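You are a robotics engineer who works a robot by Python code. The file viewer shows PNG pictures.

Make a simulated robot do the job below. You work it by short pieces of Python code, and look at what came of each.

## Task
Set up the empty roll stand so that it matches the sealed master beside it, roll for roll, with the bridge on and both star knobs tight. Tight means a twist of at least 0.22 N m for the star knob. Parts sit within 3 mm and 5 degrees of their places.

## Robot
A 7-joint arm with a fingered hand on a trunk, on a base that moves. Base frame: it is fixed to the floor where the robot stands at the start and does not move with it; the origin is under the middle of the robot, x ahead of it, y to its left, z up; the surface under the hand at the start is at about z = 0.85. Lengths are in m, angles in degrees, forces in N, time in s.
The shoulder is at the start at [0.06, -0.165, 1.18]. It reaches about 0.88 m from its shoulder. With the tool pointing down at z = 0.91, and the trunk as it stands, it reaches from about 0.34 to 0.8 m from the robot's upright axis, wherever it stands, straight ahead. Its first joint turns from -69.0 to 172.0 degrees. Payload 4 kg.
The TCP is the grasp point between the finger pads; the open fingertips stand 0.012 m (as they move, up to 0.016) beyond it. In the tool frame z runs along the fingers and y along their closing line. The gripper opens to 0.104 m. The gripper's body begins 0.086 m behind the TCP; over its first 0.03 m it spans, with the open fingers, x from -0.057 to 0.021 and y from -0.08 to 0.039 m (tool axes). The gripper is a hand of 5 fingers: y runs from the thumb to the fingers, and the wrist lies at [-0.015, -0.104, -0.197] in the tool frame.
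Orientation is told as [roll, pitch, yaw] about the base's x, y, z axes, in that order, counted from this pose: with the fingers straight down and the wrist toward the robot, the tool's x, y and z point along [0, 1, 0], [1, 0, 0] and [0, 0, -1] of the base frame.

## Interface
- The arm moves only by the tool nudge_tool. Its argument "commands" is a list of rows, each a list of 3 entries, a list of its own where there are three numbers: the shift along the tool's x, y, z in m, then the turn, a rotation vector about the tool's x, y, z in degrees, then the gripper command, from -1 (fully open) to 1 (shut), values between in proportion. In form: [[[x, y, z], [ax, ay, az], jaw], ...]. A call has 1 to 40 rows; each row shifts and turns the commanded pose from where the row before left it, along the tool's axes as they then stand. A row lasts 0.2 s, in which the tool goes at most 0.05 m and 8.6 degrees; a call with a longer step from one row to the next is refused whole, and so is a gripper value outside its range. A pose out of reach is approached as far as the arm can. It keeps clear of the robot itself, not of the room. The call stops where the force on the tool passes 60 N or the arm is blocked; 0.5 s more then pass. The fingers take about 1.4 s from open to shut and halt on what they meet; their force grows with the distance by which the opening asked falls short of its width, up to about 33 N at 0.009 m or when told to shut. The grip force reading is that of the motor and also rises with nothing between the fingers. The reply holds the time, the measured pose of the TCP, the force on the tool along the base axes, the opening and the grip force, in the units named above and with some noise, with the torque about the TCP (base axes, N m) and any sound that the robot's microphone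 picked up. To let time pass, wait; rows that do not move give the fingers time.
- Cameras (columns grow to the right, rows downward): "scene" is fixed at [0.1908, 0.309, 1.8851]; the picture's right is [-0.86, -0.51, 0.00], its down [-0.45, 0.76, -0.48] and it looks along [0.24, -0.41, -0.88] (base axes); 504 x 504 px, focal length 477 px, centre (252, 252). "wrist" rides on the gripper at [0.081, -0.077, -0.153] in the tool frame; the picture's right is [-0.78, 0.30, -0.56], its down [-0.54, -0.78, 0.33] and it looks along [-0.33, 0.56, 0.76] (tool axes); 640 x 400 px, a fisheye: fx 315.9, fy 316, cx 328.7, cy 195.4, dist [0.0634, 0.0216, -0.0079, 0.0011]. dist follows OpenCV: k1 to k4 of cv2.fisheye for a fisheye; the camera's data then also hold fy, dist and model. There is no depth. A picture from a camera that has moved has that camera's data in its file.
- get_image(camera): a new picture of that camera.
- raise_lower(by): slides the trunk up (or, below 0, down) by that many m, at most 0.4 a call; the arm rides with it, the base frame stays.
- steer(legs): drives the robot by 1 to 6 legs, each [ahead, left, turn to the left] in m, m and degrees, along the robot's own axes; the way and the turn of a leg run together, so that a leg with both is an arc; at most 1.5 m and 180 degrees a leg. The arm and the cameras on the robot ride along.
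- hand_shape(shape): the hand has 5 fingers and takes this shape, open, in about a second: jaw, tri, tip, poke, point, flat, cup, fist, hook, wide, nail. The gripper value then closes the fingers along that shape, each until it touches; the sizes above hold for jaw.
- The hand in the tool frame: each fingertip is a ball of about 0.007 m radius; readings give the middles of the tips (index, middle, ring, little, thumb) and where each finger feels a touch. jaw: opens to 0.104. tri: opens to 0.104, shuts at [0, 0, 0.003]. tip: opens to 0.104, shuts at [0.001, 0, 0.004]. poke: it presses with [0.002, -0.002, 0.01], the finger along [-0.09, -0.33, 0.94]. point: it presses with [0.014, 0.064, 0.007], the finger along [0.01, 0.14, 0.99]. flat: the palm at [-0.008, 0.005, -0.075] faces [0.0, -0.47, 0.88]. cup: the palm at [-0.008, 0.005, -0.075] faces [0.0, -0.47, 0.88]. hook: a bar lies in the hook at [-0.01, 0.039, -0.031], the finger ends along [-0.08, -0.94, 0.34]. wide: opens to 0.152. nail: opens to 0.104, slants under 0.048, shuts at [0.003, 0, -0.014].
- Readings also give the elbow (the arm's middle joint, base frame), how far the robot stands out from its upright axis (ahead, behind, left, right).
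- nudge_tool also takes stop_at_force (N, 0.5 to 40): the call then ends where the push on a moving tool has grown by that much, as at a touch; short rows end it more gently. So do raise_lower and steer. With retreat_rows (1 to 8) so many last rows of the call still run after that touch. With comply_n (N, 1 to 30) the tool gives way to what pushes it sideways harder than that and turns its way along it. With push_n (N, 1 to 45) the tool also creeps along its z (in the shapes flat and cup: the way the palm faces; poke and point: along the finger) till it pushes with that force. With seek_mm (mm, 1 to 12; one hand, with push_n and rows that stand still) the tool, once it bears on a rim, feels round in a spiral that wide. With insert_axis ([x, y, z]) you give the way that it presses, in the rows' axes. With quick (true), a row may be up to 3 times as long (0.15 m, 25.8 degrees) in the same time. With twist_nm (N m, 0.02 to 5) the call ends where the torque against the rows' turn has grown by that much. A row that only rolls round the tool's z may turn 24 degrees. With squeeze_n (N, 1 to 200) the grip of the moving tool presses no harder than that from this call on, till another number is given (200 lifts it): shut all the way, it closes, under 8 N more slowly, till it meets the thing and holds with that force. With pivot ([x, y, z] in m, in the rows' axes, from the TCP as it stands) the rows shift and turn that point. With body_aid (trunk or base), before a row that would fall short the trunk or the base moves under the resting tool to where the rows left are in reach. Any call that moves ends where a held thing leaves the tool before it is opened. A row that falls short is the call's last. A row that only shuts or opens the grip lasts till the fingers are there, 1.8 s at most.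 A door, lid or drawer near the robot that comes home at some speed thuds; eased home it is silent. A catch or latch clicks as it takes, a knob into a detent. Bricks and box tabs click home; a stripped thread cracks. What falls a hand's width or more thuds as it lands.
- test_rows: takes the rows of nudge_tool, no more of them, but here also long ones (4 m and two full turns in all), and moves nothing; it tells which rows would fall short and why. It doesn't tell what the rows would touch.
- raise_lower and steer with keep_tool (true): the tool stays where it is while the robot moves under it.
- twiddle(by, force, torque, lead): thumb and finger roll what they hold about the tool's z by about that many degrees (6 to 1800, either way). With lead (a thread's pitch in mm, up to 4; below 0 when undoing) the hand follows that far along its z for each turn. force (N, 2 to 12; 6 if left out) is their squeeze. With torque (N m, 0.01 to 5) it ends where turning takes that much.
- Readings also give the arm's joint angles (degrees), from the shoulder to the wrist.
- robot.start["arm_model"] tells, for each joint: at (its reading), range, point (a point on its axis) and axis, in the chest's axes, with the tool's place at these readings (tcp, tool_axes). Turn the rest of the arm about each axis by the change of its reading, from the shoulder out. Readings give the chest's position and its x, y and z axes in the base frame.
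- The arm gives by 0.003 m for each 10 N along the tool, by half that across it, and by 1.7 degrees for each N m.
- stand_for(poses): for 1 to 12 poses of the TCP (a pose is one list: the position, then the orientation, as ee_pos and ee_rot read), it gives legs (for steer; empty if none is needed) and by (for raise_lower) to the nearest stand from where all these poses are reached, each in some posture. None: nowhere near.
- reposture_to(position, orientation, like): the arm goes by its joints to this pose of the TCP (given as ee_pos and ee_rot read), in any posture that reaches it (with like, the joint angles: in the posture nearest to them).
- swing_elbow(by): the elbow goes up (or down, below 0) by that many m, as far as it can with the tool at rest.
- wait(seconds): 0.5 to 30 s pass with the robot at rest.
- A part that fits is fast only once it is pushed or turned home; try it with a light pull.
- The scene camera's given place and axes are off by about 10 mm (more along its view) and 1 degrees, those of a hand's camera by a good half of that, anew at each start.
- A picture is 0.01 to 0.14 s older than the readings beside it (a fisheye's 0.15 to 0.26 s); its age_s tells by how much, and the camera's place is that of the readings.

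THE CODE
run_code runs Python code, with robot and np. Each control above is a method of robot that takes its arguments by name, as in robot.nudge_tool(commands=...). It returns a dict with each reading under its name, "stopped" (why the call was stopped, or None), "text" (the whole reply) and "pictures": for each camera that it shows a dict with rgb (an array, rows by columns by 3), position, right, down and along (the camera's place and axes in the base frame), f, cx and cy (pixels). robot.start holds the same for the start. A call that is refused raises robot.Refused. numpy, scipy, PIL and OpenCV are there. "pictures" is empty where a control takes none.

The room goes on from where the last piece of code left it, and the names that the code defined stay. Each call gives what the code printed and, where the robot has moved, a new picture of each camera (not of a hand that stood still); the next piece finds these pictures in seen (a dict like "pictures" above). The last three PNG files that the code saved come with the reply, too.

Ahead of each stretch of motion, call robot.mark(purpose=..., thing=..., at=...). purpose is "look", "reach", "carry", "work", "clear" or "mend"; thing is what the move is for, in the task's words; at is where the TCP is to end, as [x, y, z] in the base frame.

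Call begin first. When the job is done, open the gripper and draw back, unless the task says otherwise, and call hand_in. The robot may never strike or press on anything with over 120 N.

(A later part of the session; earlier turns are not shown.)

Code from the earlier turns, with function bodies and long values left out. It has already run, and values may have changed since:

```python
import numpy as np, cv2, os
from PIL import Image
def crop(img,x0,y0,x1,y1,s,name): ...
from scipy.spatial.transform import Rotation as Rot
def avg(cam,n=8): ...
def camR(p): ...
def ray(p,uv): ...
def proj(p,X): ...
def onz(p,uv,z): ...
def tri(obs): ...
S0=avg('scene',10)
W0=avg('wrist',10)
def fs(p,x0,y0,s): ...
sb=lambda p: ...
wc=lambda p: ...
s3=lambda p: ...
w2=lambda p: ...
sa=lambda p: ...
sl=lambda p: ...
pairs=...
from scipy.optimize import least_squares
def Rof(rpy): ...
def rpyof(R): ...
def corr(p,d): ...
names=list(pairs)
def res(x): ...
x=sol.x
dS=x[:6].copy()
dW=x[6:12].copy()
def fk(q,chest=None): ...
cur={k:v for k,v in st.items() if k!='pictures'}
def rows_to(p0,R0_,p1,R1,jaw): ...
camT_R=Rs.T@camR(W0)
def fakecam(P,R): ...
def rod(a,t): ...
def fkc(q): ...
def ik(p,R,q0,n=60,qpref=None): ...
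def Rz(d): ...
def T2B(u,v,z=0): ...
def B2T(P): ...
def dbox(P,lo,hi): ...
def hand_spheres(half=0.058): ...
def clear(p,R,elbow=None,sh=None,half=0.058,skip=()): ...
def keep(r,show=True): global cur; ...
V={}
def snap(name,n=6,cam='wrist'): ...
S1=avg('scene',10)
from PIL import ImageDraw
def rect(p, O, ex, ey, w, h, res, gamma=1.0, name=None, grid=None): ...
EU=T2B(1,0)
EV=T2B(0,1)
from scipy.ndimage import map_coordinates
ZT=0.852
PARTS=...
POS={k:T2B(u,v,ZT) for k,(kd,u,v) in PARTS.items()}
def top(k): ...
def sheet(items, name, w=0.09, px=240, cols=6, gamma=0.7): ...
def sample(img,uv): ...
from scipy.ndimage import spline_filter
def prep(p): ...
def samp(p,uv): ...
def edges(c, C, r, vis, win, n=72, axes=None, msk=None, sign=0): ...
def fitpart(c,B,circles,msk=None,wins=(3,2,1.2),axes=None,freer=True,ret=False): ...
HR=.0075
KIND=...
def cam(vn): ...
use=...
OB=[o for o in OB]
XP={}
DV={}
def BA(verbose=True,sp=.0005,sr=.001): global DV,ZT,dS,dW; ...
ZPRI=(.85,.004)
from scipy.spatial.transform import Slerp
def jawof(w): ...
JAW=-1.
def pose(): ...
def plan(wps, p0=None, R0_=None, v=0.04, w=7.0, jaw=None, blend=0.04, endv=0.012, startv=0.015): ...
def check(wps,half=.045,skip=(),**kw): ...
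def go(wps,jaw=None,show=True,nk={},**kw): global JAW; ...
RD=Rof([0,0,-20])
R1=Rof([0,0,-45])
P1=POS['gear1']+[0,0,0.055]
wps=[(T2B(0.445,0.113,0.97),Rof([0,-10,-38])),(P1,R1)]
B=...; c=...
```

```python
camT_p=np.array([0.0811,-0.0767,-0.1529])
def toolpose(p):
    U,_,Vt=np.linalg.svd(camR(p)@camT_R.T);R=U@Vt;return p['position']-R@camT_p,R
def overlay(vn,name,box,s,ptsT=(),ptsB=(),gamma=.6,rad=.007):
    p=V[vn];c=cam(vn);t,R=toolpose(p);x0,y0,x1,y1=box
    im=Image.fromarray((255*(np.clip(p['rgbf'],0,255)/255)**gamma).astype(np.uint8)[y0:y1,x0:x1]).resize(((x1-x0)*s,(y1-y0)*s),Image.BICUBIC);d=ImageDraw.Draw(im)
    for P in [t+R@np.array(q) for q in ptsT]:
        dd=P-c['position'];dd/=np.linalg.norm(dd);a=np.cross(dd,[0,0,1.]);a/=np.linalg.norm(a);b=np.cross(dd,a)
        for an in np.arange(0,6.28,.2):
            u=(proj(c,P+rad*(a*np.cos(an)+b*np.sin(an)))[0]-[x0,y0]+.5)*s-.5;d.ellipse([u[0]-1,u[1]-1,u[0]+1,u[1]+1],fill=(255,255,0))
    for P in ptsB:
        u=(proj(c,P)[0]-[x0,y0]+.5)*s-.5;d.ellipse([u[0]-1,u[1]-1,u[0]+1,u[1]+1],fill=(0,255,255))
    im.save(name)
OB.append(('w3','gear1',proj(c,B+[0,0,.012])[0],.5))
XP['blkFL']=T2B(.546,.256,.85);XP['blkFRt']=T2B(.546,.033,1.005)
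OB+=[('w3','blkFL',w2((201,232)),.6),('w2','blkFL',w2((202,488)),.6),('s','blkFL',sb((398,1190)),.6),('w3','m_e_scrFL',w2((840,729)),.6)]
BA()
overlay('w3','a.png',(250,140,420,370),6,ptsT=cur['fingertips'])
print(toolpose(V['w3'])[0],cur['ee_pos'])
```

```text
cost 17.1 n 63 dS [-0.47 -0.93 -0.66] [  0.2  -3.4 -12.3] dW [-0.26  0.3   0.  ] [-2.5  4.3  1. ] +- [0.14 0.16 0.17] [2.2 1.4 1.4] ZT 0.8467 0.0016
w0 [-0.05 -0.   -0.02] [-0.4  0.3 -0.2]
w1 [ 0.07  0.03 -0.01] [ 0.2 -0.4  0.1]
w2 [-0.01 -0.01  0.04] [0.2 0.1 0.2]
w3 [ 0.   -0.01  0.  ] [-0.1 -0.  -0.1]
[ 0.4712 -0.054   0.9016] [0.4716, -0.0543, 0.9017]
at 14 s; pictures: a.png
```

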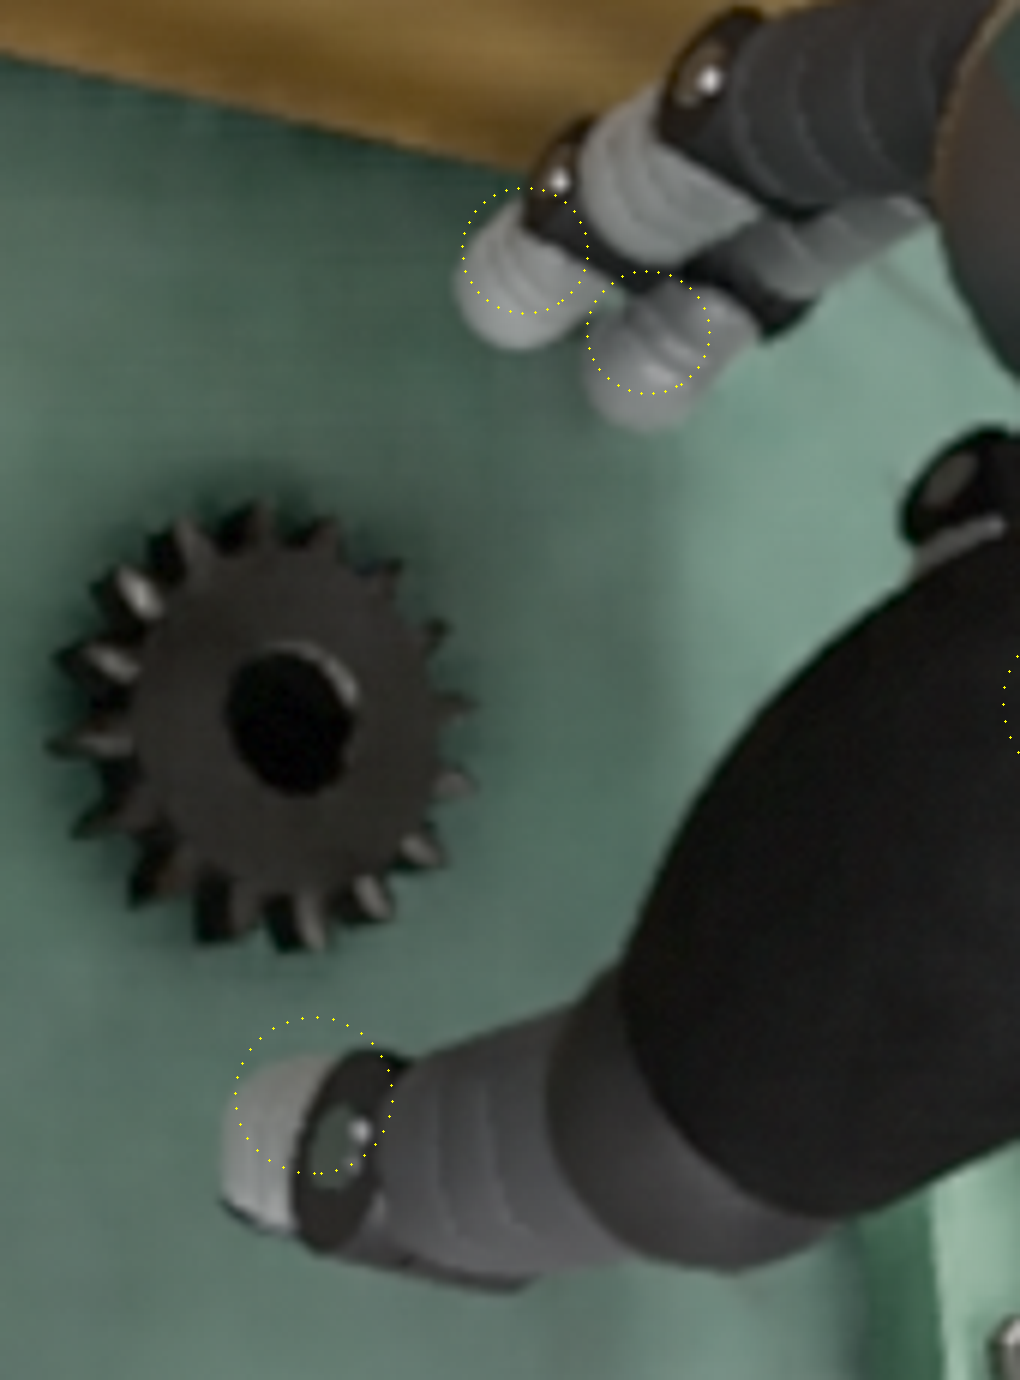

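```python
TOB=[]  # points known in the tool frame: (view, point, uv, sigma)
fz=lambda p:fs(p,250,140,6)
ft=np.array(V['w3']['st']['fingertips'])
TOB+=[('w3',ft[0],fz((517,287)),.8),('w3',ft[1],fz((648,367)),.8),('w3',ft[4],fz((300,1135)),1.5)]
import inspect
def BA(verbose=True,sp=.0005,sr=.001):
    global dS,dW,ZT,DV
    ks=sorted({o[1] for o in OB});vs=sorted({o[0] for o in OB if V[o[0]].get('model')=='fisheye'})
    X0=np.array([top(k) if k in PARTS else XP[k] for k in ks]);ki={k:i for i,k in enumerate(ks)};vi={v:i for i,v in enumerate(vs)};nv=len(vs)
    grp={}
    for o in OB: grp.setdefault(o[0],[]).append(o)
    G={v:(np.array([ki[o[1]] for o in g]),np.array([o[2] for o in g]),np.array([o[3] for o in g])[:,None]) for v,g in grp.items()}
    pi=[ki[k] for k in ks if k in PARTS];ph=np.array([KIND[PARTS[k][0]]['h'] for k in ks if k in PARTS])
    lite={v:{k:V[v][k] for k in V[v] if k not in('rgb','rgbf','spl','st','r')} for v in G}
    tc={k:W0[k] for k in('f','fy','cx','cy','dist','model')};tc['position']=camT_p;tc['right'],tc['down'],tc['along']=camT_R.T
    TP=np.array([o[1] for o in TOB]);TU=np.array([o[2] for o in TOB]);TS=np.array([o[3] for o in TOB])[:,None]
    def res(x,parts=False):
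        X=x[13+6*nv:].reshape(-1,3);dv=x[13:13+6*nv].reshape(-1,6);r=[]
        for v,(i,uv,sg) in G.items():
            c=corr(lite[v],x[6:12]+dv[vi[v]]) if v in vi else corr(lite[v],x[:6])
            r.append(((proj(c,X[i])-uv)/sg).ravel())
        r.append(((proj(corr(tc,x[6:12]),TP)-TU)/TS).ravel())
        r.append((X[pi,2]-x[12]-ph)/.0007)
        r+=[x[:3]/.015,x[3:6]/.01,x[6:9]/.008,x[9:12]/.004,[(x[12]-ZPRI[0])/ZPRI[1]],(dv[:,:3]/sr).ravel(),(dv[:,3:]/sp).ravel()]
        return r if parts else np.concatenate(r)
    s=least_squares(res,np.r_[dS,dW,ZT,np.concatenate([DV.get(v,np.zeros(6)) for v in vs]),X0.ravel()],loss='soft_l1',x_scale=1e-3)
    x=s.x;dS=x[:6].copy();dW=x[6:12].copy();ZT=x[12];DV={v:x[13+6*i:19+6*i] for v,i in vi.items()}
    cov=np.linalg.inv(s.jac.T@s.jac);sd=np.sqrt(np.diag(cov))
    for k,P in zip(ks,x[13+6*nv:].reshape(-1,3)):
        if k in PARTS: POS[k]=np.array([P[0],P[1],ZT])
        else: XP[k]=P.copy()
    for k in PARTS: POS[k][2]=ZT
    print('cost',round(s.cost,1),'n',len(OB),'dS',np.degrees(dS[:3]).round(2),(dS[3:]*1e3).round(1),'dW',np.degrees(dW[:3]).round(2),(dW[3:]*1e3).round(1),'+-',np.degrees(sd[6:9]).round(2),(sd[9:12]*1e3).round(1),'ZT',round(ZT,4),round(sd[12],4))
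    if verbose:
        rr=res(x,True)
        for (v,g),r_ in zip(grp.items(),rr):
            print(v,(np.degrees(DV[v][:3]).round(2),(DV[v][3:]*1e3).round(1)) if v in DV else '',[(o[1],e.round(1).tolist()) for o,e in zip(g,r_.reshape(-1,2)) if np.abs(e).max()>1.5])
        print('tool pts',rr[len(G)].round(1))
BA()
print(POS['gear1'])
c=cam('w3');B,rs,n,e=fitpart(c,POS['gear1'],KIND['gear']['c'],wins=(6,3,1.5,1));print(B,rs)
```

```text
cost 22.1 n 63 dS [-0.36 -0.89 -0.72] [ -3.2  -3.7 -12. ] dW [-0.28  0.36 -0.12] [-2.1  0.5  1.2] +- [0.12 0.15 0.16] [0.7 0.6 1.4] ZT 0.8492 0.0013
s  []
s1  []
w0 (array([-0.05,  0.02, -0.02]), array([-0. ,  0.5, -0.4])) [('m_e_postLtop', [0.3, 2.2])]
w1 (array([ 0.04,  0.05, -0.02]), array([ 0.3, -0.2,  0.2])) []
w2 (array([-0.01, -0.03,  0.04]), array([0. , 0.1, 1.1])) []
w3 (array([-0.01, -0.03,  0.  ]), array([-0.4,  0.3, -0.6])) []
tool pts [ 0.5 -0.7 -1.1 -0.4  0.7 -0.1]
[ 0.472  -0.0541  0.8492]
[ 0.4726 -0.0552  0.8492] [0.0082]
at 14 s; pictures: none, as the robot has not moved
```

```python
t,R=toolpose(V['w3']);G=np.array([0.4723,-0.0546,0.866])
rows,_=plan([(G,R1)],p0=t,R0_=R,v=.02,endv=.004)
rows+=[[[0,0,.001],[0,0,0],JAW]]*8+[[[0,0,-.001],[0,0,0],JAW]]
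r=keep(robot.nudge_tool(commands=rows,stop_at_force=2.5,retreat_rows=1));print(r['text'])
p=snap('w4');print(toolpose(p))
```

```text
t 17.9 stop stopped in row 13: the force on the tool changed by as much as was asked; the commanded pose now lies on the row's line, as far along as the tool got pos [0.4729, -0.0536, 0.8619] rot [0.0, -0.3, -45.1] F [-0.2, -0.8, 1.0] M [-0.02, -0.03, 0.0] w 0.0788 g 0.1 
   q [24.5, 50.5, -47.1, 96.1, 14.5, -75.4, 87.0] elbowT [ 0.157 -0.099  1.128] base [-0.0458, 0.2731, -0.0] chest [-0.0486, 0.2666, 1.3292]
clock: 17.9
ee_pos: [0.4729, -0.0536, 0.8619]
ee_rot: [0.0, -0.3, -45.1]
wrist_force: [-0.2, -0.8, 1.0]
wrist_torque: [-0.02, -0.03, 0.0]
gripper_width: 0.0788
grasp_force: 0.1
shape: tri
fingertips: [[0.0086, 0.0459, 0.0048], [-0.0085, 0.0467, 0.0043], [-0.0253, -0.0066, -0.0548], [-0.0357, -0.0076, -0.0616], [0.0002, -0.0479, 0.0032]]
touch: [-, [-0.0127, 0.0479, 0.0123], -, -, -]
joint angles: [24.5, 50.5, -47.1, 96.1, 14.5, -75.4, 87.0]
elbow: [0.1141, -0.147, 1.1277]
joints allow a turn about the tool's z of: [120.0, -60.0]
trunk travel left (down, up): [-0.823, 0.087]
robot x, y, heading: [-0.0458, 0.2731, -0.0]
stands out: [0.578, 0.24, 0.24, 0.502]
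chest position: [-0.0486, 0.2666, 1.3292]
chest axes: [[1.0, -0.0002, -0.0019], [0.0002, 1.0, 0.0032], [0.0019, -0.0032, 1.0]]
stopped in row 13: the force on the tool changed by as much as was asked; the commanded pose now lies on the row's line, as far along as the tool got
(array([ 0.4725, -0.0536,  0.8611]), array([[ 0.7088,  0.7054,  0.0032],
       [ 0.7054, -0.7088, -0.0009],
       [ 0.0016,  0.0029, -1.    ]]))
at 18 s; pictures: scene, wrist
```

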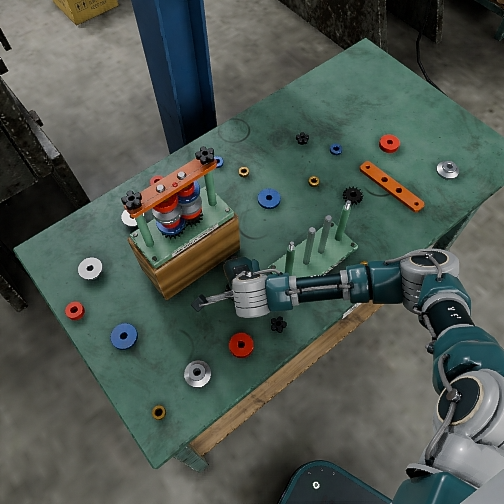

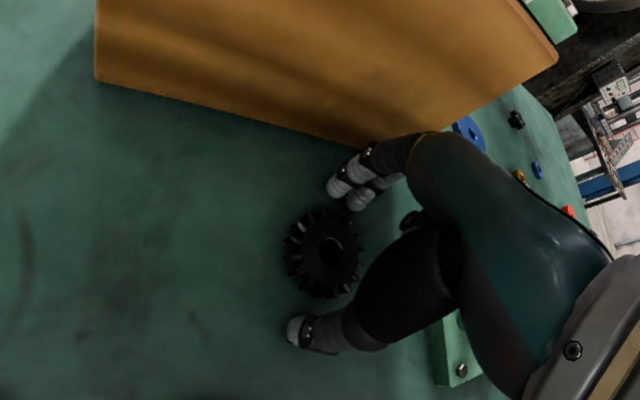

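```python
ZPRI=(0.8496,.0005)
Z3=[0,0,0]
r=keep(robot.nudge_tool(commands=[[[0,0,-.001],Z3,jawof(.068)],[Z3,Z3,1.0]],squeeze_n=15));JAW=1.
print(r['fingertips'],r.get('touch'))
p=snap('w5');print(toolpose(p)[0])
c=cam('w5');B,rs,n,e=fitpart(c,POS['gear1'],KIND['gear']['c'],wins=(4,3,1.5,1));t,R=toolpose(p);print(B,rs,R.T@(B+[0,0,.012]-t))
sheet([(c,B+[0,0,.012],'gear1',[.0265,.021,rs[0]])],'a.png',px=700,gamma=.45)
```

```text
t 19.4 stop None pos [0.4729, -0.0534, 0.8621] rot [0.1, -0.3, -45.1] F [1.0, 0.2, 0.5] M [0.0, -0.05, -0.02] w 0.0488 g 7.3 
   q [24.5, 50.5, -47.1, 96.1, 14.6, -75.3, 87.0] elbowT [ 0.157 -0.099  1.128] base [-0.0458, 0.2731, -0.0] chest [-0.0486, 0.2667, 1.3292]
[[0.009, 0.0292, 0.0041], [-0.0087, 0.0327, 0.0043], [-0.0253, -0.0066, -0.0548], [-0.0357, -0.0076, -0.0616], [0.0006, -0.0332, 0.0028]] [[0.006, 0.0257, 0.0057], None, None, None, [-0.0024, -0.0286, 0.0039]]
[ 0.4725 -0.0535  0.8612]
[ 0.4707 -0.0511  0.8492] [0.0079] [ 0.0004 -0.0029 -0.    ]
at 19 s; pictures: scene, wrist, a.png
```

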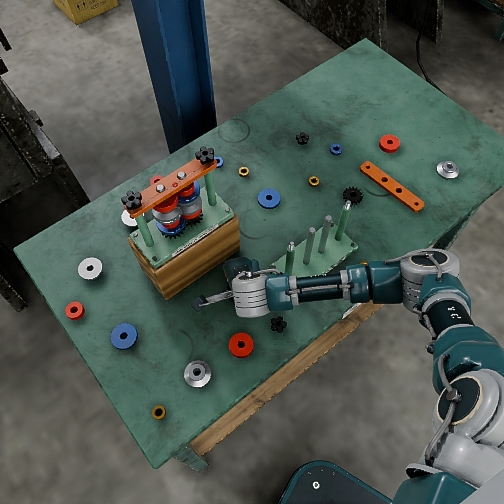

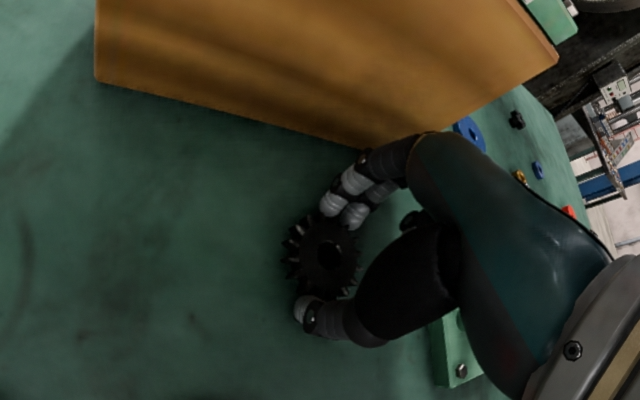

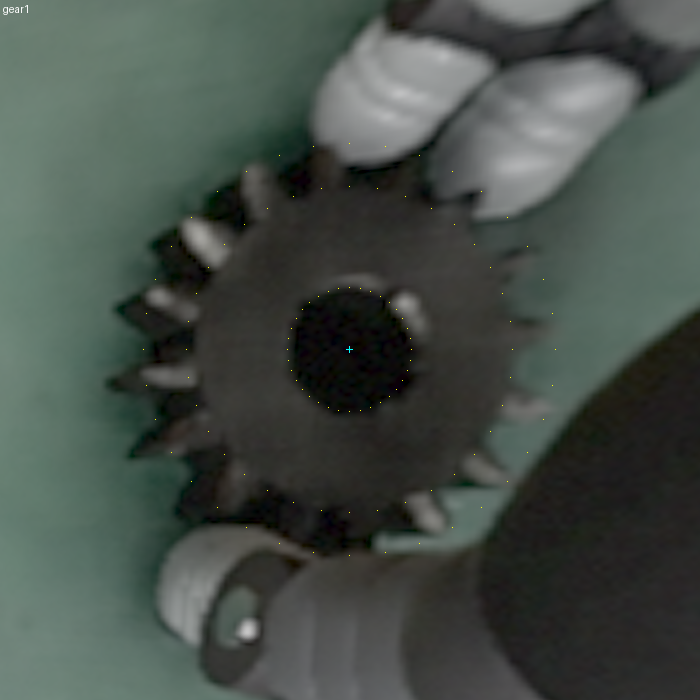

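```python
r=keep(robot.wait(seconds=0.5));print(r['text'])
```

```text
t 19.9 stop None pos [0.4724, -0.054, 0.862] rot [0.1, -0.2, -45.1] F [0.2, -0.2, 0.2] M [0.0, 0.01, 0.02] w 0.0436 g 14.5 
   q [24.4, 50.6, -47.1, 96.2, 14.6, -75.3, 87.0] elbowT [ 0.16  -0.096  1.127] base [-0.0458, 0.2731, -0.0] chest [-0.0485, 0.2665, 1.3292]
clock: 19.9
ee_pos: [0.4724, -0.054, 0.862]
ee_rot: [0.1, -0.2, -45.1]
wrist_force: [0.2, -0.2, 0.2]
mean force: [-0.08, 0.48, 0.22]
wrist_torque: [0.0, 0.01, 0.02]
gripper_width: 0.0436
grasp_force: 14.5
shape: tri
fingertips: [[0.0089, 0.0258, 0.0047], [-0.0083, 0.0292, 0.0046], [-0.025, -0.0072, -0.0593], [-0.0361, -0.0075, -0.0647], [0.0, -0.0309, 0.003]]
touch: [[0.0086, 0.023, 0.0042], [-0.0079, 0.0246, 0.0038], -, -, [-0.0003, -0.0273, 0.0033]]
joint angles: [24.4, 50.6, -47.1, 96.2, 14.6, -75.3, 87.0]
elbow: [0.117, -0.1449, 1.1273]
trunk travel left (down, up): [-0.823, 0.087]
robot x, y, heading: [-0.0458, 0.2731, -0.0]
stands out: [0.573, 0.24, 0.24, 0.502]
chest position: [-0.0485, 0.2665, 1.3292]
chest axes: [[1.0, -0.0002, -0.002], [0.0002, 1.0, 0.0033], [0.002, -0.0033, 1.0]]
at 20 s; pictures: scene, wrist
```

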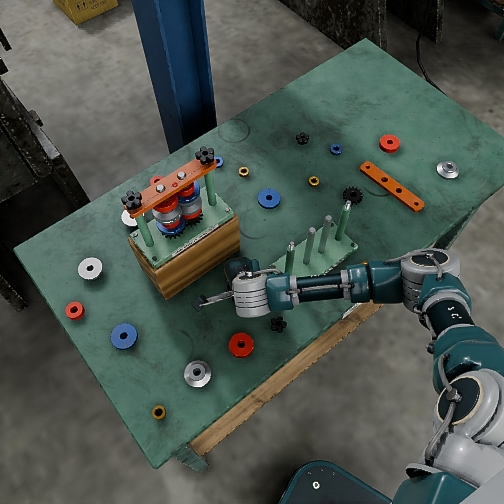

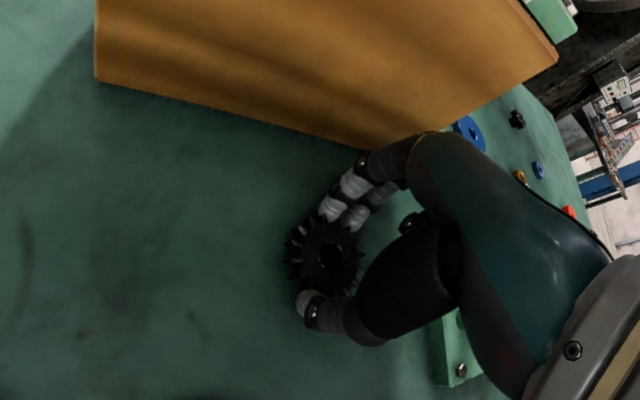

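```python
p=snap('w5');BA(False)
c=cam('w5');B,rs,n,e=fitpart(c,POS['gear1'],KIND['gear']['c'],wins=(4,3,1.5,1));t,R=toolpose(p);print(B,rs,R.T@(B+[0,0,.012]-t))
sc=cam('s')
for nm,uv,z in [('shLtop',(371,718),1.014),('shRtop',(469,647),1.014),('pLtop',(250,798),1.025),('pRtop',(592,552),1.025),('shLb',(337,912),.867),('shRb',(426,846),.867),('pLb',(228,995),.867),('pRb',(529,768),.867)]:
    print(nm,B2T(onz(sc,sa(uv),z)[0]))
SH={'L':T2B(0.409,-0.059,1.014),'R':T2B(0.409,-0.1075,1.014)}
wps=[(t+[0,0,.05],R1),(T2B(0.43,0.09,1.09),Rof([0,0,-32])),(SH['L']+[0,0,0.09],RD)]
if check(wps,half=.035,p0=t,R0_=R):
    robot.mark(purpose='carry',thing='gear onto the left shaft',at=list(SH['L']-[0,0,.03]))
    go(wps,p0=t,R0_=R);print(cur['fingertips'],cur.get('touch'))
    p=snap('w6');print(toolpose(p)[0],SH['L'])
    crop(p['rgb'],0,0,640,400,2,'a.png')
    crop((255*(p['rgbf']/255)**.6).astype(np.uint8),170,170,400,400,6,'b.png')
```

```text
cost 22.1 n 63 dS [-0.37 -0.89 -0.71] [ -3.1  -3.7 -11.9] dW [-0.27  0.36 -0.1 ] [-2.   0.5  1.1] +- [0.12 0.15 0.15] [0.7 0.6 1.3] ZT 0.8495 0.0005
[ 0.4706 -0.0524  0.8495] [0.0082] [-0.0012 -0.0026  0.0004]
shLtop [ 0.4151 -0.0652  1.014 ]
shRtop [ 0.4154 -0.1132  1.014 ]
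pLtop [ 0.4128 -0.0052  1.025 ]
pRtop [ 0.4133 -0.1704  1.025 ]
shLb [ 0.4122 -0.0643  0.867 ]
shRb [ 0.4123 -0.1128  0.867 ]
pLb [ 0.4113 -0.0058  0.867 ]
pRb [ 0.4129 -0.171   0.867 ]
12 rows; clear ('block', (0.022, 'hand')) ; every row is in reach
t 23.3 stop None pos [0.3632, -0.1938, 1.1055] rot [-0.2, 0.1, -20.3] F [0.2, -0.4, -1.8] M [0.0, -0.02, 0.01] w 0.042 g 15.0 
   q [25.5, 111.9, -45.8, 118.9, 65.9, -38.0, 55.7] elbowT [ 0.048 -0.214  1.436] base [-0.0458, 0.2731, -0.0] chest [-0.0474, 0.2654, 1.3304]
[[0.009, 0.0245, 0.0042], [-0.0083, 0.0292, 0.0046], [-0.0258, -0.0054, -0.0656], [-0.0367, -0.0047, -0.071], [0.0, -0.0309, 0.003]] [[0.0081, 0.0228, 0.0047], [-0.0086, 0.0241, 0.0033], None, None, [-0.0003, -0.0277, 0.0028]]
[ 0.3646 -0.1926  1.1069] [ 0.3642 -0.1953  1.014 ]
at 23 s; pictures: scene, wrist, a.png, b.png
```

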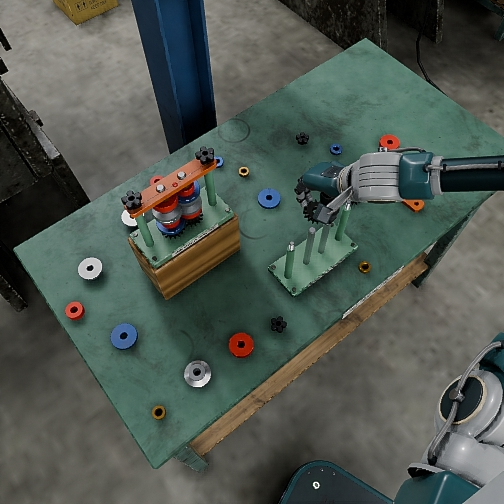

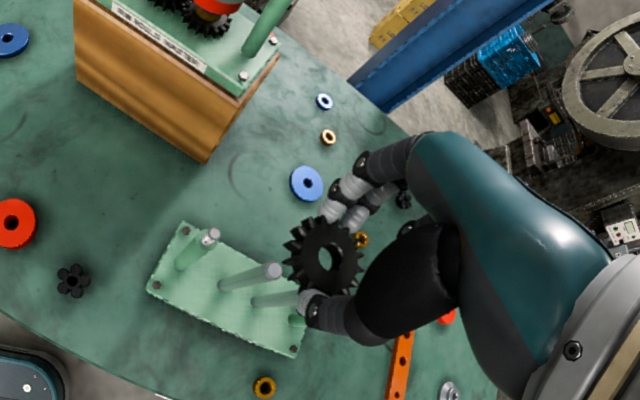

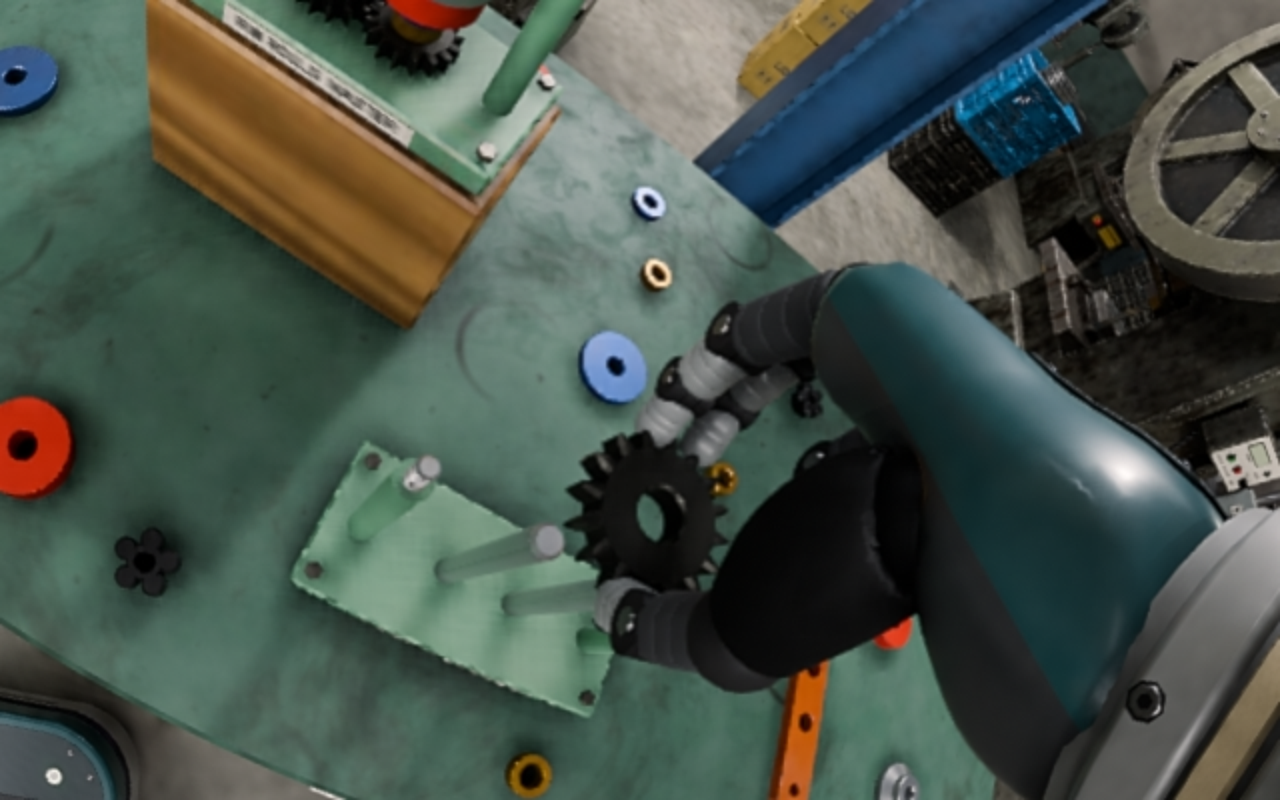

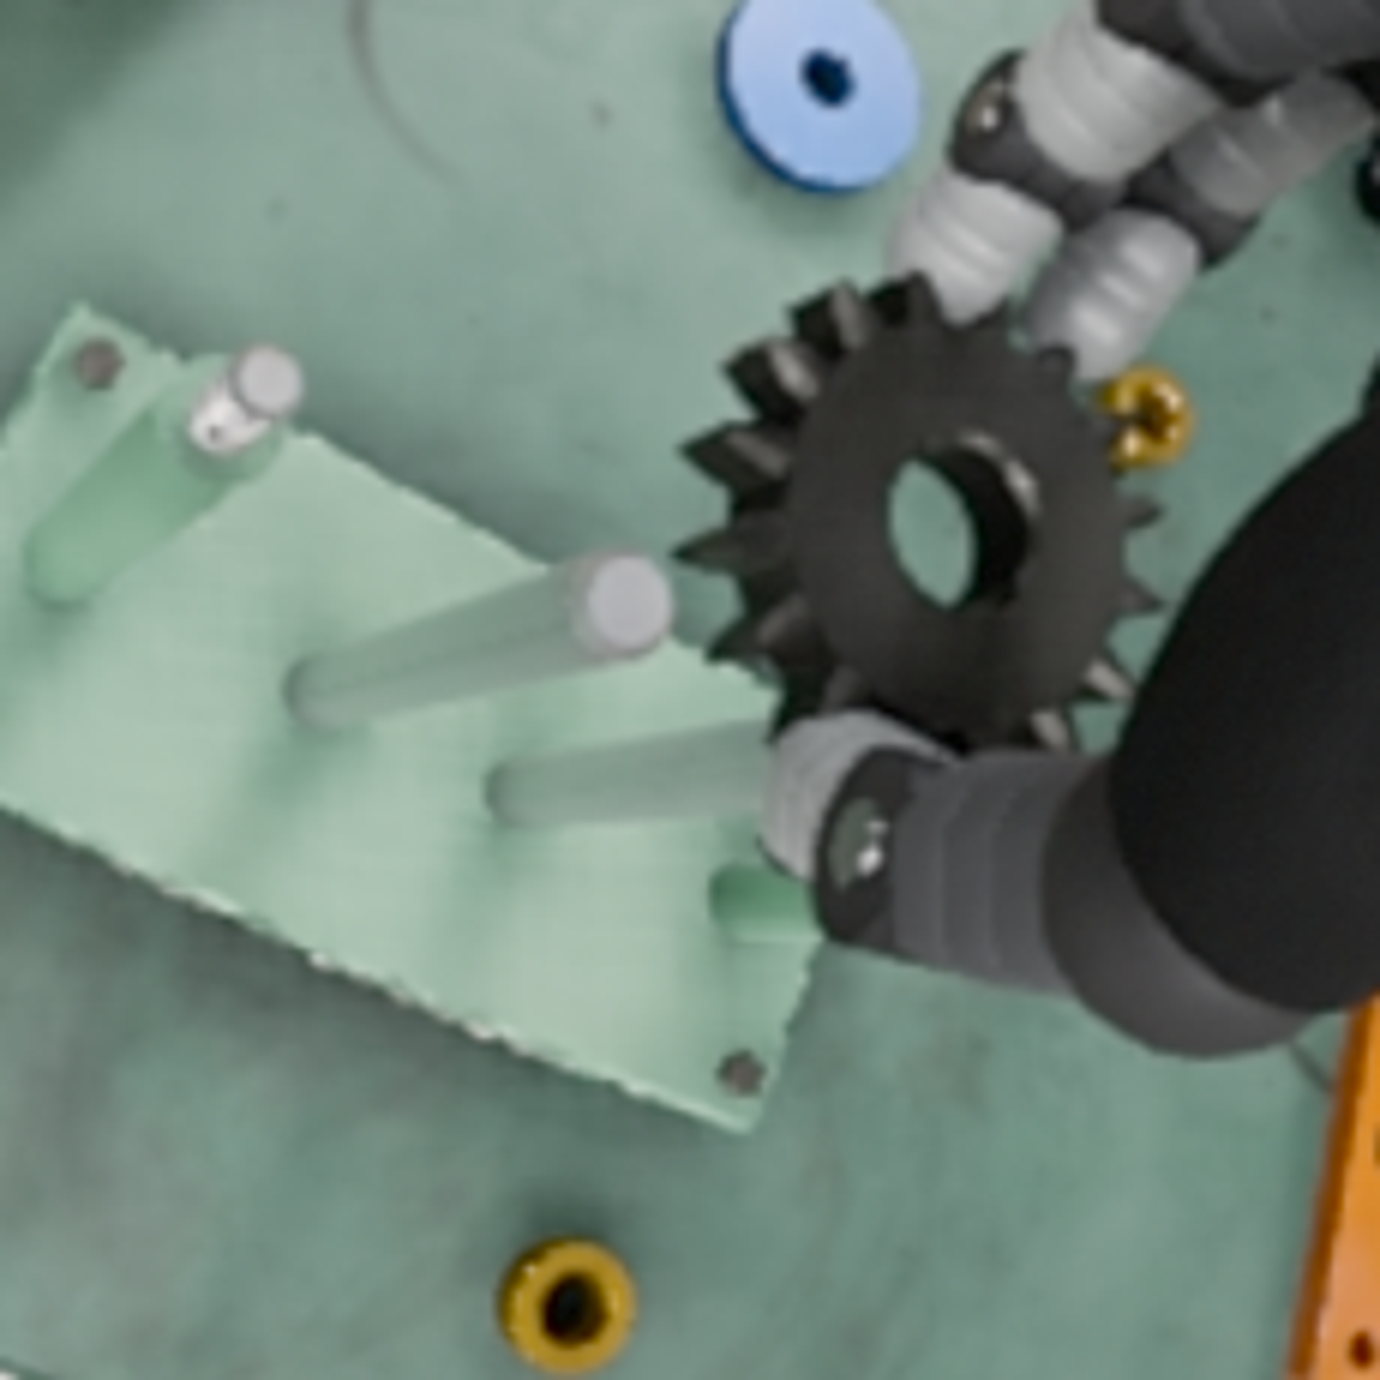

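```python
r=robot.test_rows(commands=[[Z3,Z3,1.0]]);print(r.keys())
z6=lambda p:fs(p,170,170,6)
c=cam('w6')
for k in 'redL1 blueL2 brass2 blueS1 brass4'.split():
    kd=KIND[PARTS[k][0]];B,rs,n,e=fitpart(c,POS[k],kd['c'],wins=(2,1.5,1));print(k,(B2T(B-POS[k])*1000).round(1),(rs*1000).round(1),n,round(e,2));OB.append(('w6',k,proj(c,B+[0,0,kd['h']])[0],.3))
XP['shL']=T2B(.4125,-.064,1.014);XP['e_scrFR']=T2B(.375,-.185,.868);XP['m_scrBR']=T2B(.637,.05,1.02)
OB+=[('w6','shL',z6((627,602)),.3),('s','shL',sa((372,718)),.3),('w6','m_e_postLtop',z6((269,380)),.3),('w6','m_e_scrBL',z6((98,362)),.4),('w6','m_e_scrFL',w2((313,570)),.4),('w6','e_scrFR',z6((742,1072)),.4),('s','e_scrFR',sa((617,805)),.4),('w6','m_scrFR',w2((486,151)),.5),('w6','knob1',w2((147,561)),.5),('s','knob1',sl((1371,501)),.5),('w0','knob1',w2((151,692)),.5)]
OB=[o for o in OB if not(o[1]=='m_e_postLtop' and o[0] in('w0','w2'))]
OB+=[('w2','m_e_postLtop',w2((857,745)),.8),('w2','shL',w2((924,779)),1.)]
BA()
print({k:B2T(XP[k]).round(4).tolist() for k in XP})
def cam(vn): 
    prep(V[vn]);return corr(V[vn],(dW+DV.get(vn,0)) if V[vn].get('model')=='fisheye' else dS)
c=cam('w6')
B,rs,n,e=fitpart(c,XP['shL'],[(.0055,0,'all')],wins=(2,1.5,1));print('shaft top',B2T(B),rs,n,e)
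I=[rect(c,XP['shL']*[1,1,0]+[0,0,z],-EV,EU,.2,.07,.00015,.8,grid=.01) for z in(XP['shL'][2],0.867)]
J=Image.new('RGB',(I[0].width,I[0].height*2));J.paste(I[0],(0,0));J.paste(I[1],(0,I[0].height));J.save('a.png')
```

```text
dict_keys(['stopped', 'text', 'every row is in reach', 'fingertips at the last pose, as now bent (base frame)', 'pictures'])
redL1 [-0.4 -0.3  0. ] [26.9 27.   6.5] 56 0.18
blueL2 [-0.4  3.7  0. ] [30.1  6.7] 144 0.23
brass2 [1.5 3.  0. ] [14.6  6.1] 108 0.23
blueS1 [0.5 3.7 0. ] [17.6  5.7] 108 0.13
brass4 [-1.   3.3  0. ] [13.3  7.8] 97 0.2
cost 40.9 n 79 dS [-0.44 -0.96 -0.63] [-2.  -4.5 -9.7] dW [-0.37  0.31 -0.05] [-1.8  0.2  2.4] +- [0.12 0.13 0.13] [0.7 0.6 1.2] ZT 0.8496 0.0005
s  []
s1  []
w0 (array([-0.01, -0.01, -0.03]), array([-0.5,  0.5, -0.3])) []
w1 (array([ 0.07,  0.07, -0.02]), array([ 0.4, -0.3,  0.2])) []
w2 (array([ 0.01, -0.03,  0.02]), array([-0.1, -0.1,  0.4])) []
w3 (array([-0.02, -0.03,  0.01]), array([-0.5,  0.4, -1.9])) []
w6 (array([-0.08,  0.02,  0.02]), array([1.7, 0.1, 0.4])) [('redL1', [-6.2, -2.3]), ('m_e_scrFL', [2.6, -0.2])]
tool pts [ 0.5 -0.9 -1.  -0.5  0.6  0.4]
{'m_knobL': [0.6008, 0.2275, 1.1868], 'm_knobR': [0.6025, 0.0631, 1.186], 'm_shL': [0.6005, 0.1692, 1.169], 'm_shR': [0.6008, 0.1212, 1.1688], 'm_scrFL': [0.5637, 0.2407, 1.0221], 'm_scrFR': [0.5646, 0.0499, 1.0227], 'm_scrBL': [0.6375, 0.2407, 1.0221], 'm_e_scrBL': [0.4497, 0.0098, 0.8694], 'm_e_scrFL': [0.3748, 0.0084, 0.8716], 'm_e_postLtop': [0.4122, -0.004, 1.0256], 'blkFL': [0.5437, 0.2537, 0.8572], 'blkFRt': [0.546, 0.033, 1.005], 'shL': [0.4124, -0.0625, 1.0183], 'e_scrFR': [0.3753, -0.1816, 0.8723], 'm_scrBR': [0.637, 0.05, 1.02]}
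shaft top [ 0.4126 -0.0629  1.0183] [0.0063] 69 0.11247522429846102
at 23 s; pictures: scene, wrist, a.png
```

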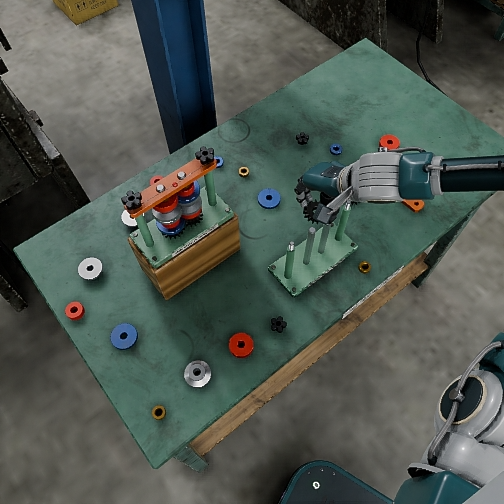

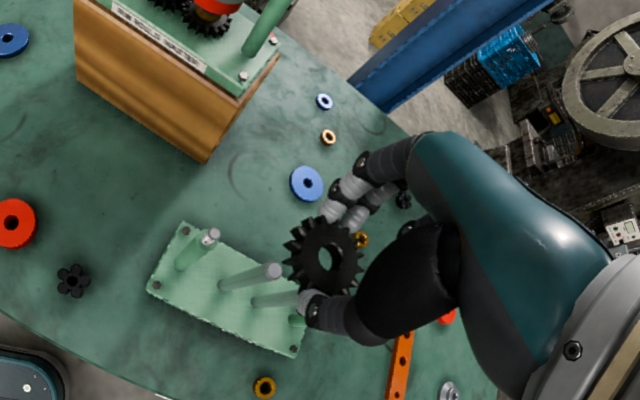

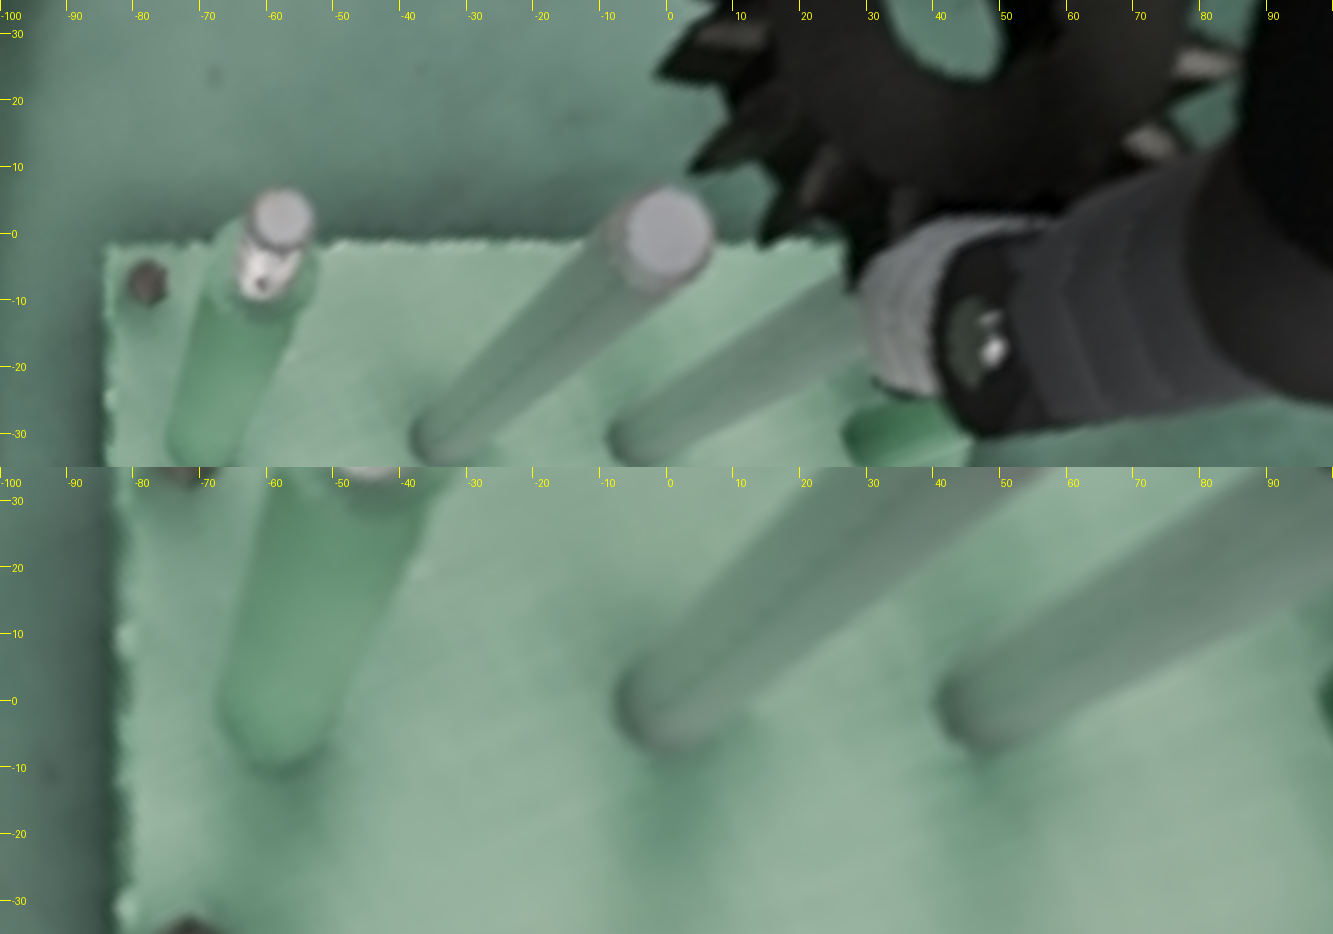

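```python
OB=[o for o in OB if not(o[0]=='w6' and o[1]=='redL1')]
c=cam('w6');B,rs,n,e=fitpart(c,POS['redL1'],KIND['redL']['c'][2:],wins=(4,2,1.5,1));print(B2T(B-POS['redL1']),rs,n);OB.append(('w6','redL1',proj(c,B+[0,0,.016])[0],.6))
BA(sp=.0015,sr=.0012)
print({k:B2T(XP[k]).round(4).tolist() for k in XP})
def truepose(vn):
    c=cam(vn);tc=toolcam();R=camR(c)@camR(tc).T;return c['position']-R@tc['position'],R
def toolcam(p=None):
    tc=dict(p) if p is not None else {k:W0[k] for k in('f','fy','cx','cy','dist','model')}
    tc['position']=camT_p;tc['right'],tc['down'],tc['along']=camT_R.T;return corr(tc,dW)
for vn in V:
    if vn in DV: print(vn,'vision-given',((truepose(vn)[0]-toolpose(V[vn])[0])*1e3).round(1),'ee-given',((V[vn]['st']['ee_pos']-toolpose(V[vn])[0])*1e3).round(1))
prep(V['w6']);tc=toolcam(V['w6'])
AXT=(np.array([0,1.,0]),np.array([1.,0,0]))  # ez = -z of the tool = up
Bt=np.array([-.001,-.003,.0124])
for circ in([(.0085,.012,'near')],[(.008,.001,'far')],[(.0085,.012,'all',1)]):
    print(fitpart(tc,Bt,circ,axes=AXT,wins=(2,1.5,1)))
I=[rect(tc,[-.001,-.003,z],[-1,0,0],[0,1,0],.07,.07,.0001,.5,grid=.005) for z in(.0004,.0064)]
for im in I:
    d=ImageDraw.Draw(im)
    for r_ in(8,9.5,21,26.5): d.ellipse([349.5-r_*10,349.5-r_*10,349.5+r_*10,349.5+r_*10],outline=(255,255,0))
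J=Image.new('RGB',(1400,700));J.paste(I[0],(0,0));J.paste(I[1],(700,0));J.save('a.png')
```

```text
[0.0002 0.0023 0.    ] [0.0084] 72
cost 20.2 n 79 dS [-0.41 -0.91 -0.5 ] [ -3.   -3.8 -10.4] dW [-0.42  0.39  0.05] [-2.  -0.2  1.9] +- [0.15 0.17 0.15] [0.7 0.7 1.7] ZT 0.8497 0.0005
s  []
s1  []
w0 (array([-0.  ,  0.02,  0.  ]), array([-0.9,  0.9, -0.7])) []
w1 (array([ 0.03,  0.01, -0.02]), array([ 0.7, -1.3,  0.6])) []
w2 (array([ 0.  , -0.02,  0.03]), array([-0.5,  0.1,  0.8])) []
w3 (array([-0.01, -0.01,  0.01]), array([-0.9,  0.4, -3. ])) []
w6 (array([-0.04,  0.01, -0.01]), array([1.3, 1.1, 1.6])) []
tool pts [ 0.4 -0.5 -1.1 -0.2  0.8  0.5]
{'m_knobL': [0.6008, 0.2277, 1.1872], 'm_knobR': [0.6023, 0.0631, 1.186], 'm_shL': [0.6004, 0.1694, 1.1693], 'm_shR': [0.6006, 0.1213, 1.169], 'm_scrFL': [0.5639, 0.2408, 1.0222], 'm_scrFR': [0.5645, 0.0497, 1.0223], 'm_scrBL': [0.6376, 0.2408, 1.0225], 'm_e_scrBL': [0.4496, 0.0096, 0.8685], 'm_e_scrFL': [0.3743, 0.0089, 0.8721], 'm_e_postLtop': [0.412, -0.0042, 1.0248], 'blkFL': [0.5439, 0.2545, 0.8578], 'blkFRt': [0.546, 0.033, 1.005], 'shL': [0.4121, -0.0626, 1.0176], 'e_scrFR': [0.3752, -0.1824, 0.8702], 'm_scrBR': [0.637, 0.05, 1.02]}
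w0 vision-given [-1.4  0.4 -0.2] ee-given [-3.  -0.9 -1.7]
w1 vision-given [ 1.6 -0.1  0.4] ee-given [ 0.6 -0.9  0.5]
w2 vision-given [ 0.7 -0.2 -0.7] ee-given [-1.1  0.5 -0.5]
w3 vision-given [-0.6  2.7  1.6] ee-given [ 0.4 -0.3  0.1]
w6 vision-given [-0.5 -2.2 -0.9] ee-given [-1.4 -1.2 -1.4]
(array([-0.0005, -0.0031,  0.0124]), array([0.0078]), 34, 0.17940872943724676)
(array([-0.002 , -0.0018,  0.0124]), array([0.0082]), 32, 0.11702413882763363)
(array([-0.0003, -0.0036,  0.0124]), array([0.0087]), 42, 0.24720497474261133)
at 23 s; pictures: a.png
```

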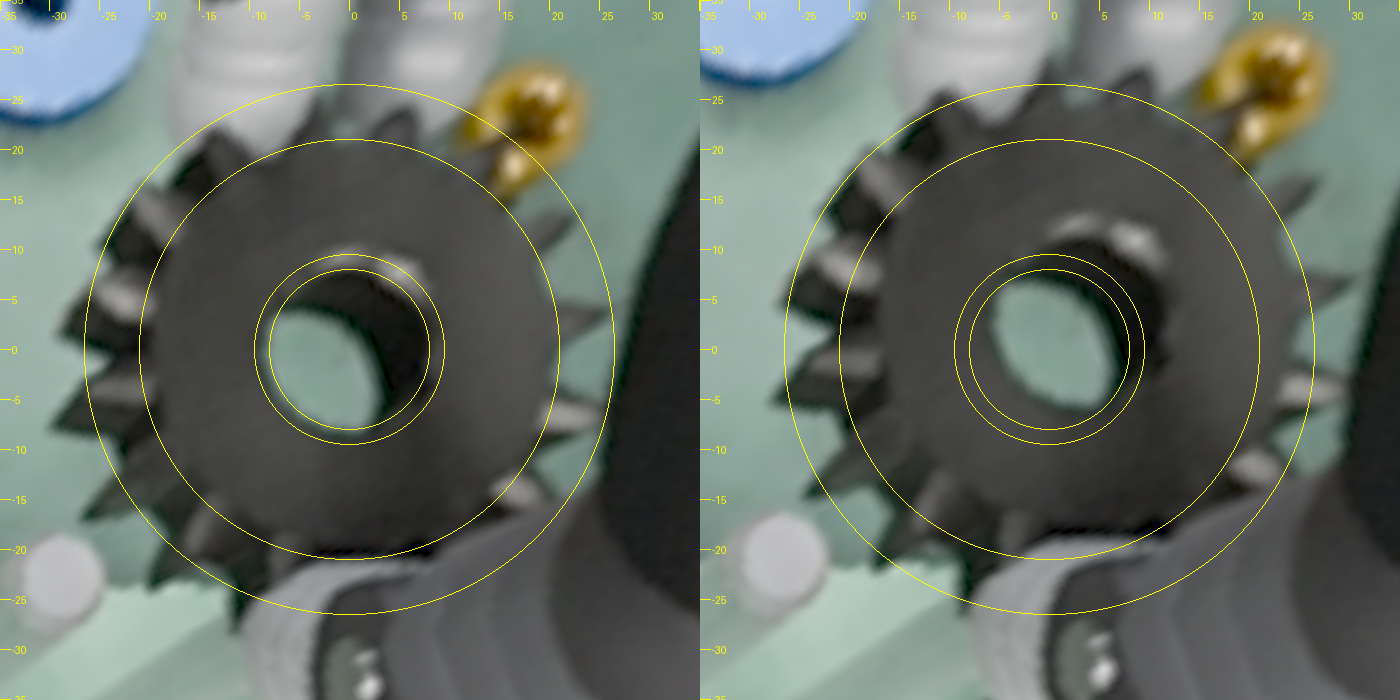

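```python
tv,Rv=truepose('w6');print(tv,rpyof(Rv))
held=np.array([-.0013,-.0027,.0124])  # middle of the underside, tool frame
goal=XP['shL']+[0,0,.008]-RD@held;print(goal,goal-tv)
go([(goal,RD)],p0=tv,R0_=Rv,v=.025,endv=.006)
p=snap('w7');print(toolpose(p)[0],cur['touch'])
crop((255*(p['rgbf']/255)**.6).astype(np.uint8),100,150,400,400,5,'b.png')
crop(avg('scene')['rgb'],270,170,370,300,9,'a.png')
```

```text
[ 0.3641 -0.1949  1.106 ] [ -0.2333   0.1604 -20.2849]
[ 0.3689 -0.1994  1.038 ] [ 0.0047 -0.0046 -0.0681]
t 24.7 stop None pos [0.369, -0.2001, 1.036] rot [0.2, 0.2, -19.8] F [-0.7, -0.8, -1.1] M [-0.01, 0.02, 0.01] w 0.0415 g 14.8 
   q [24.0, 104.4, -52.4, 114.9, 52.7, -33.9, 62.5] elbowT [ 0.07  -0.218  1.399] base [-0.0458, 0.2731, -0.0] chest [-0.0472, 0.2652, 1.3304]
[ 0.3688 -0.1983  1.0366] [[0.0085, 0.0224, 0.0048], [-0.0079, 0.0251, 0.0036], None, None, [0.0005, -0.0264, 0.0032]]
at 25 s; pictures: scene, wrist, b.png, a.png
```

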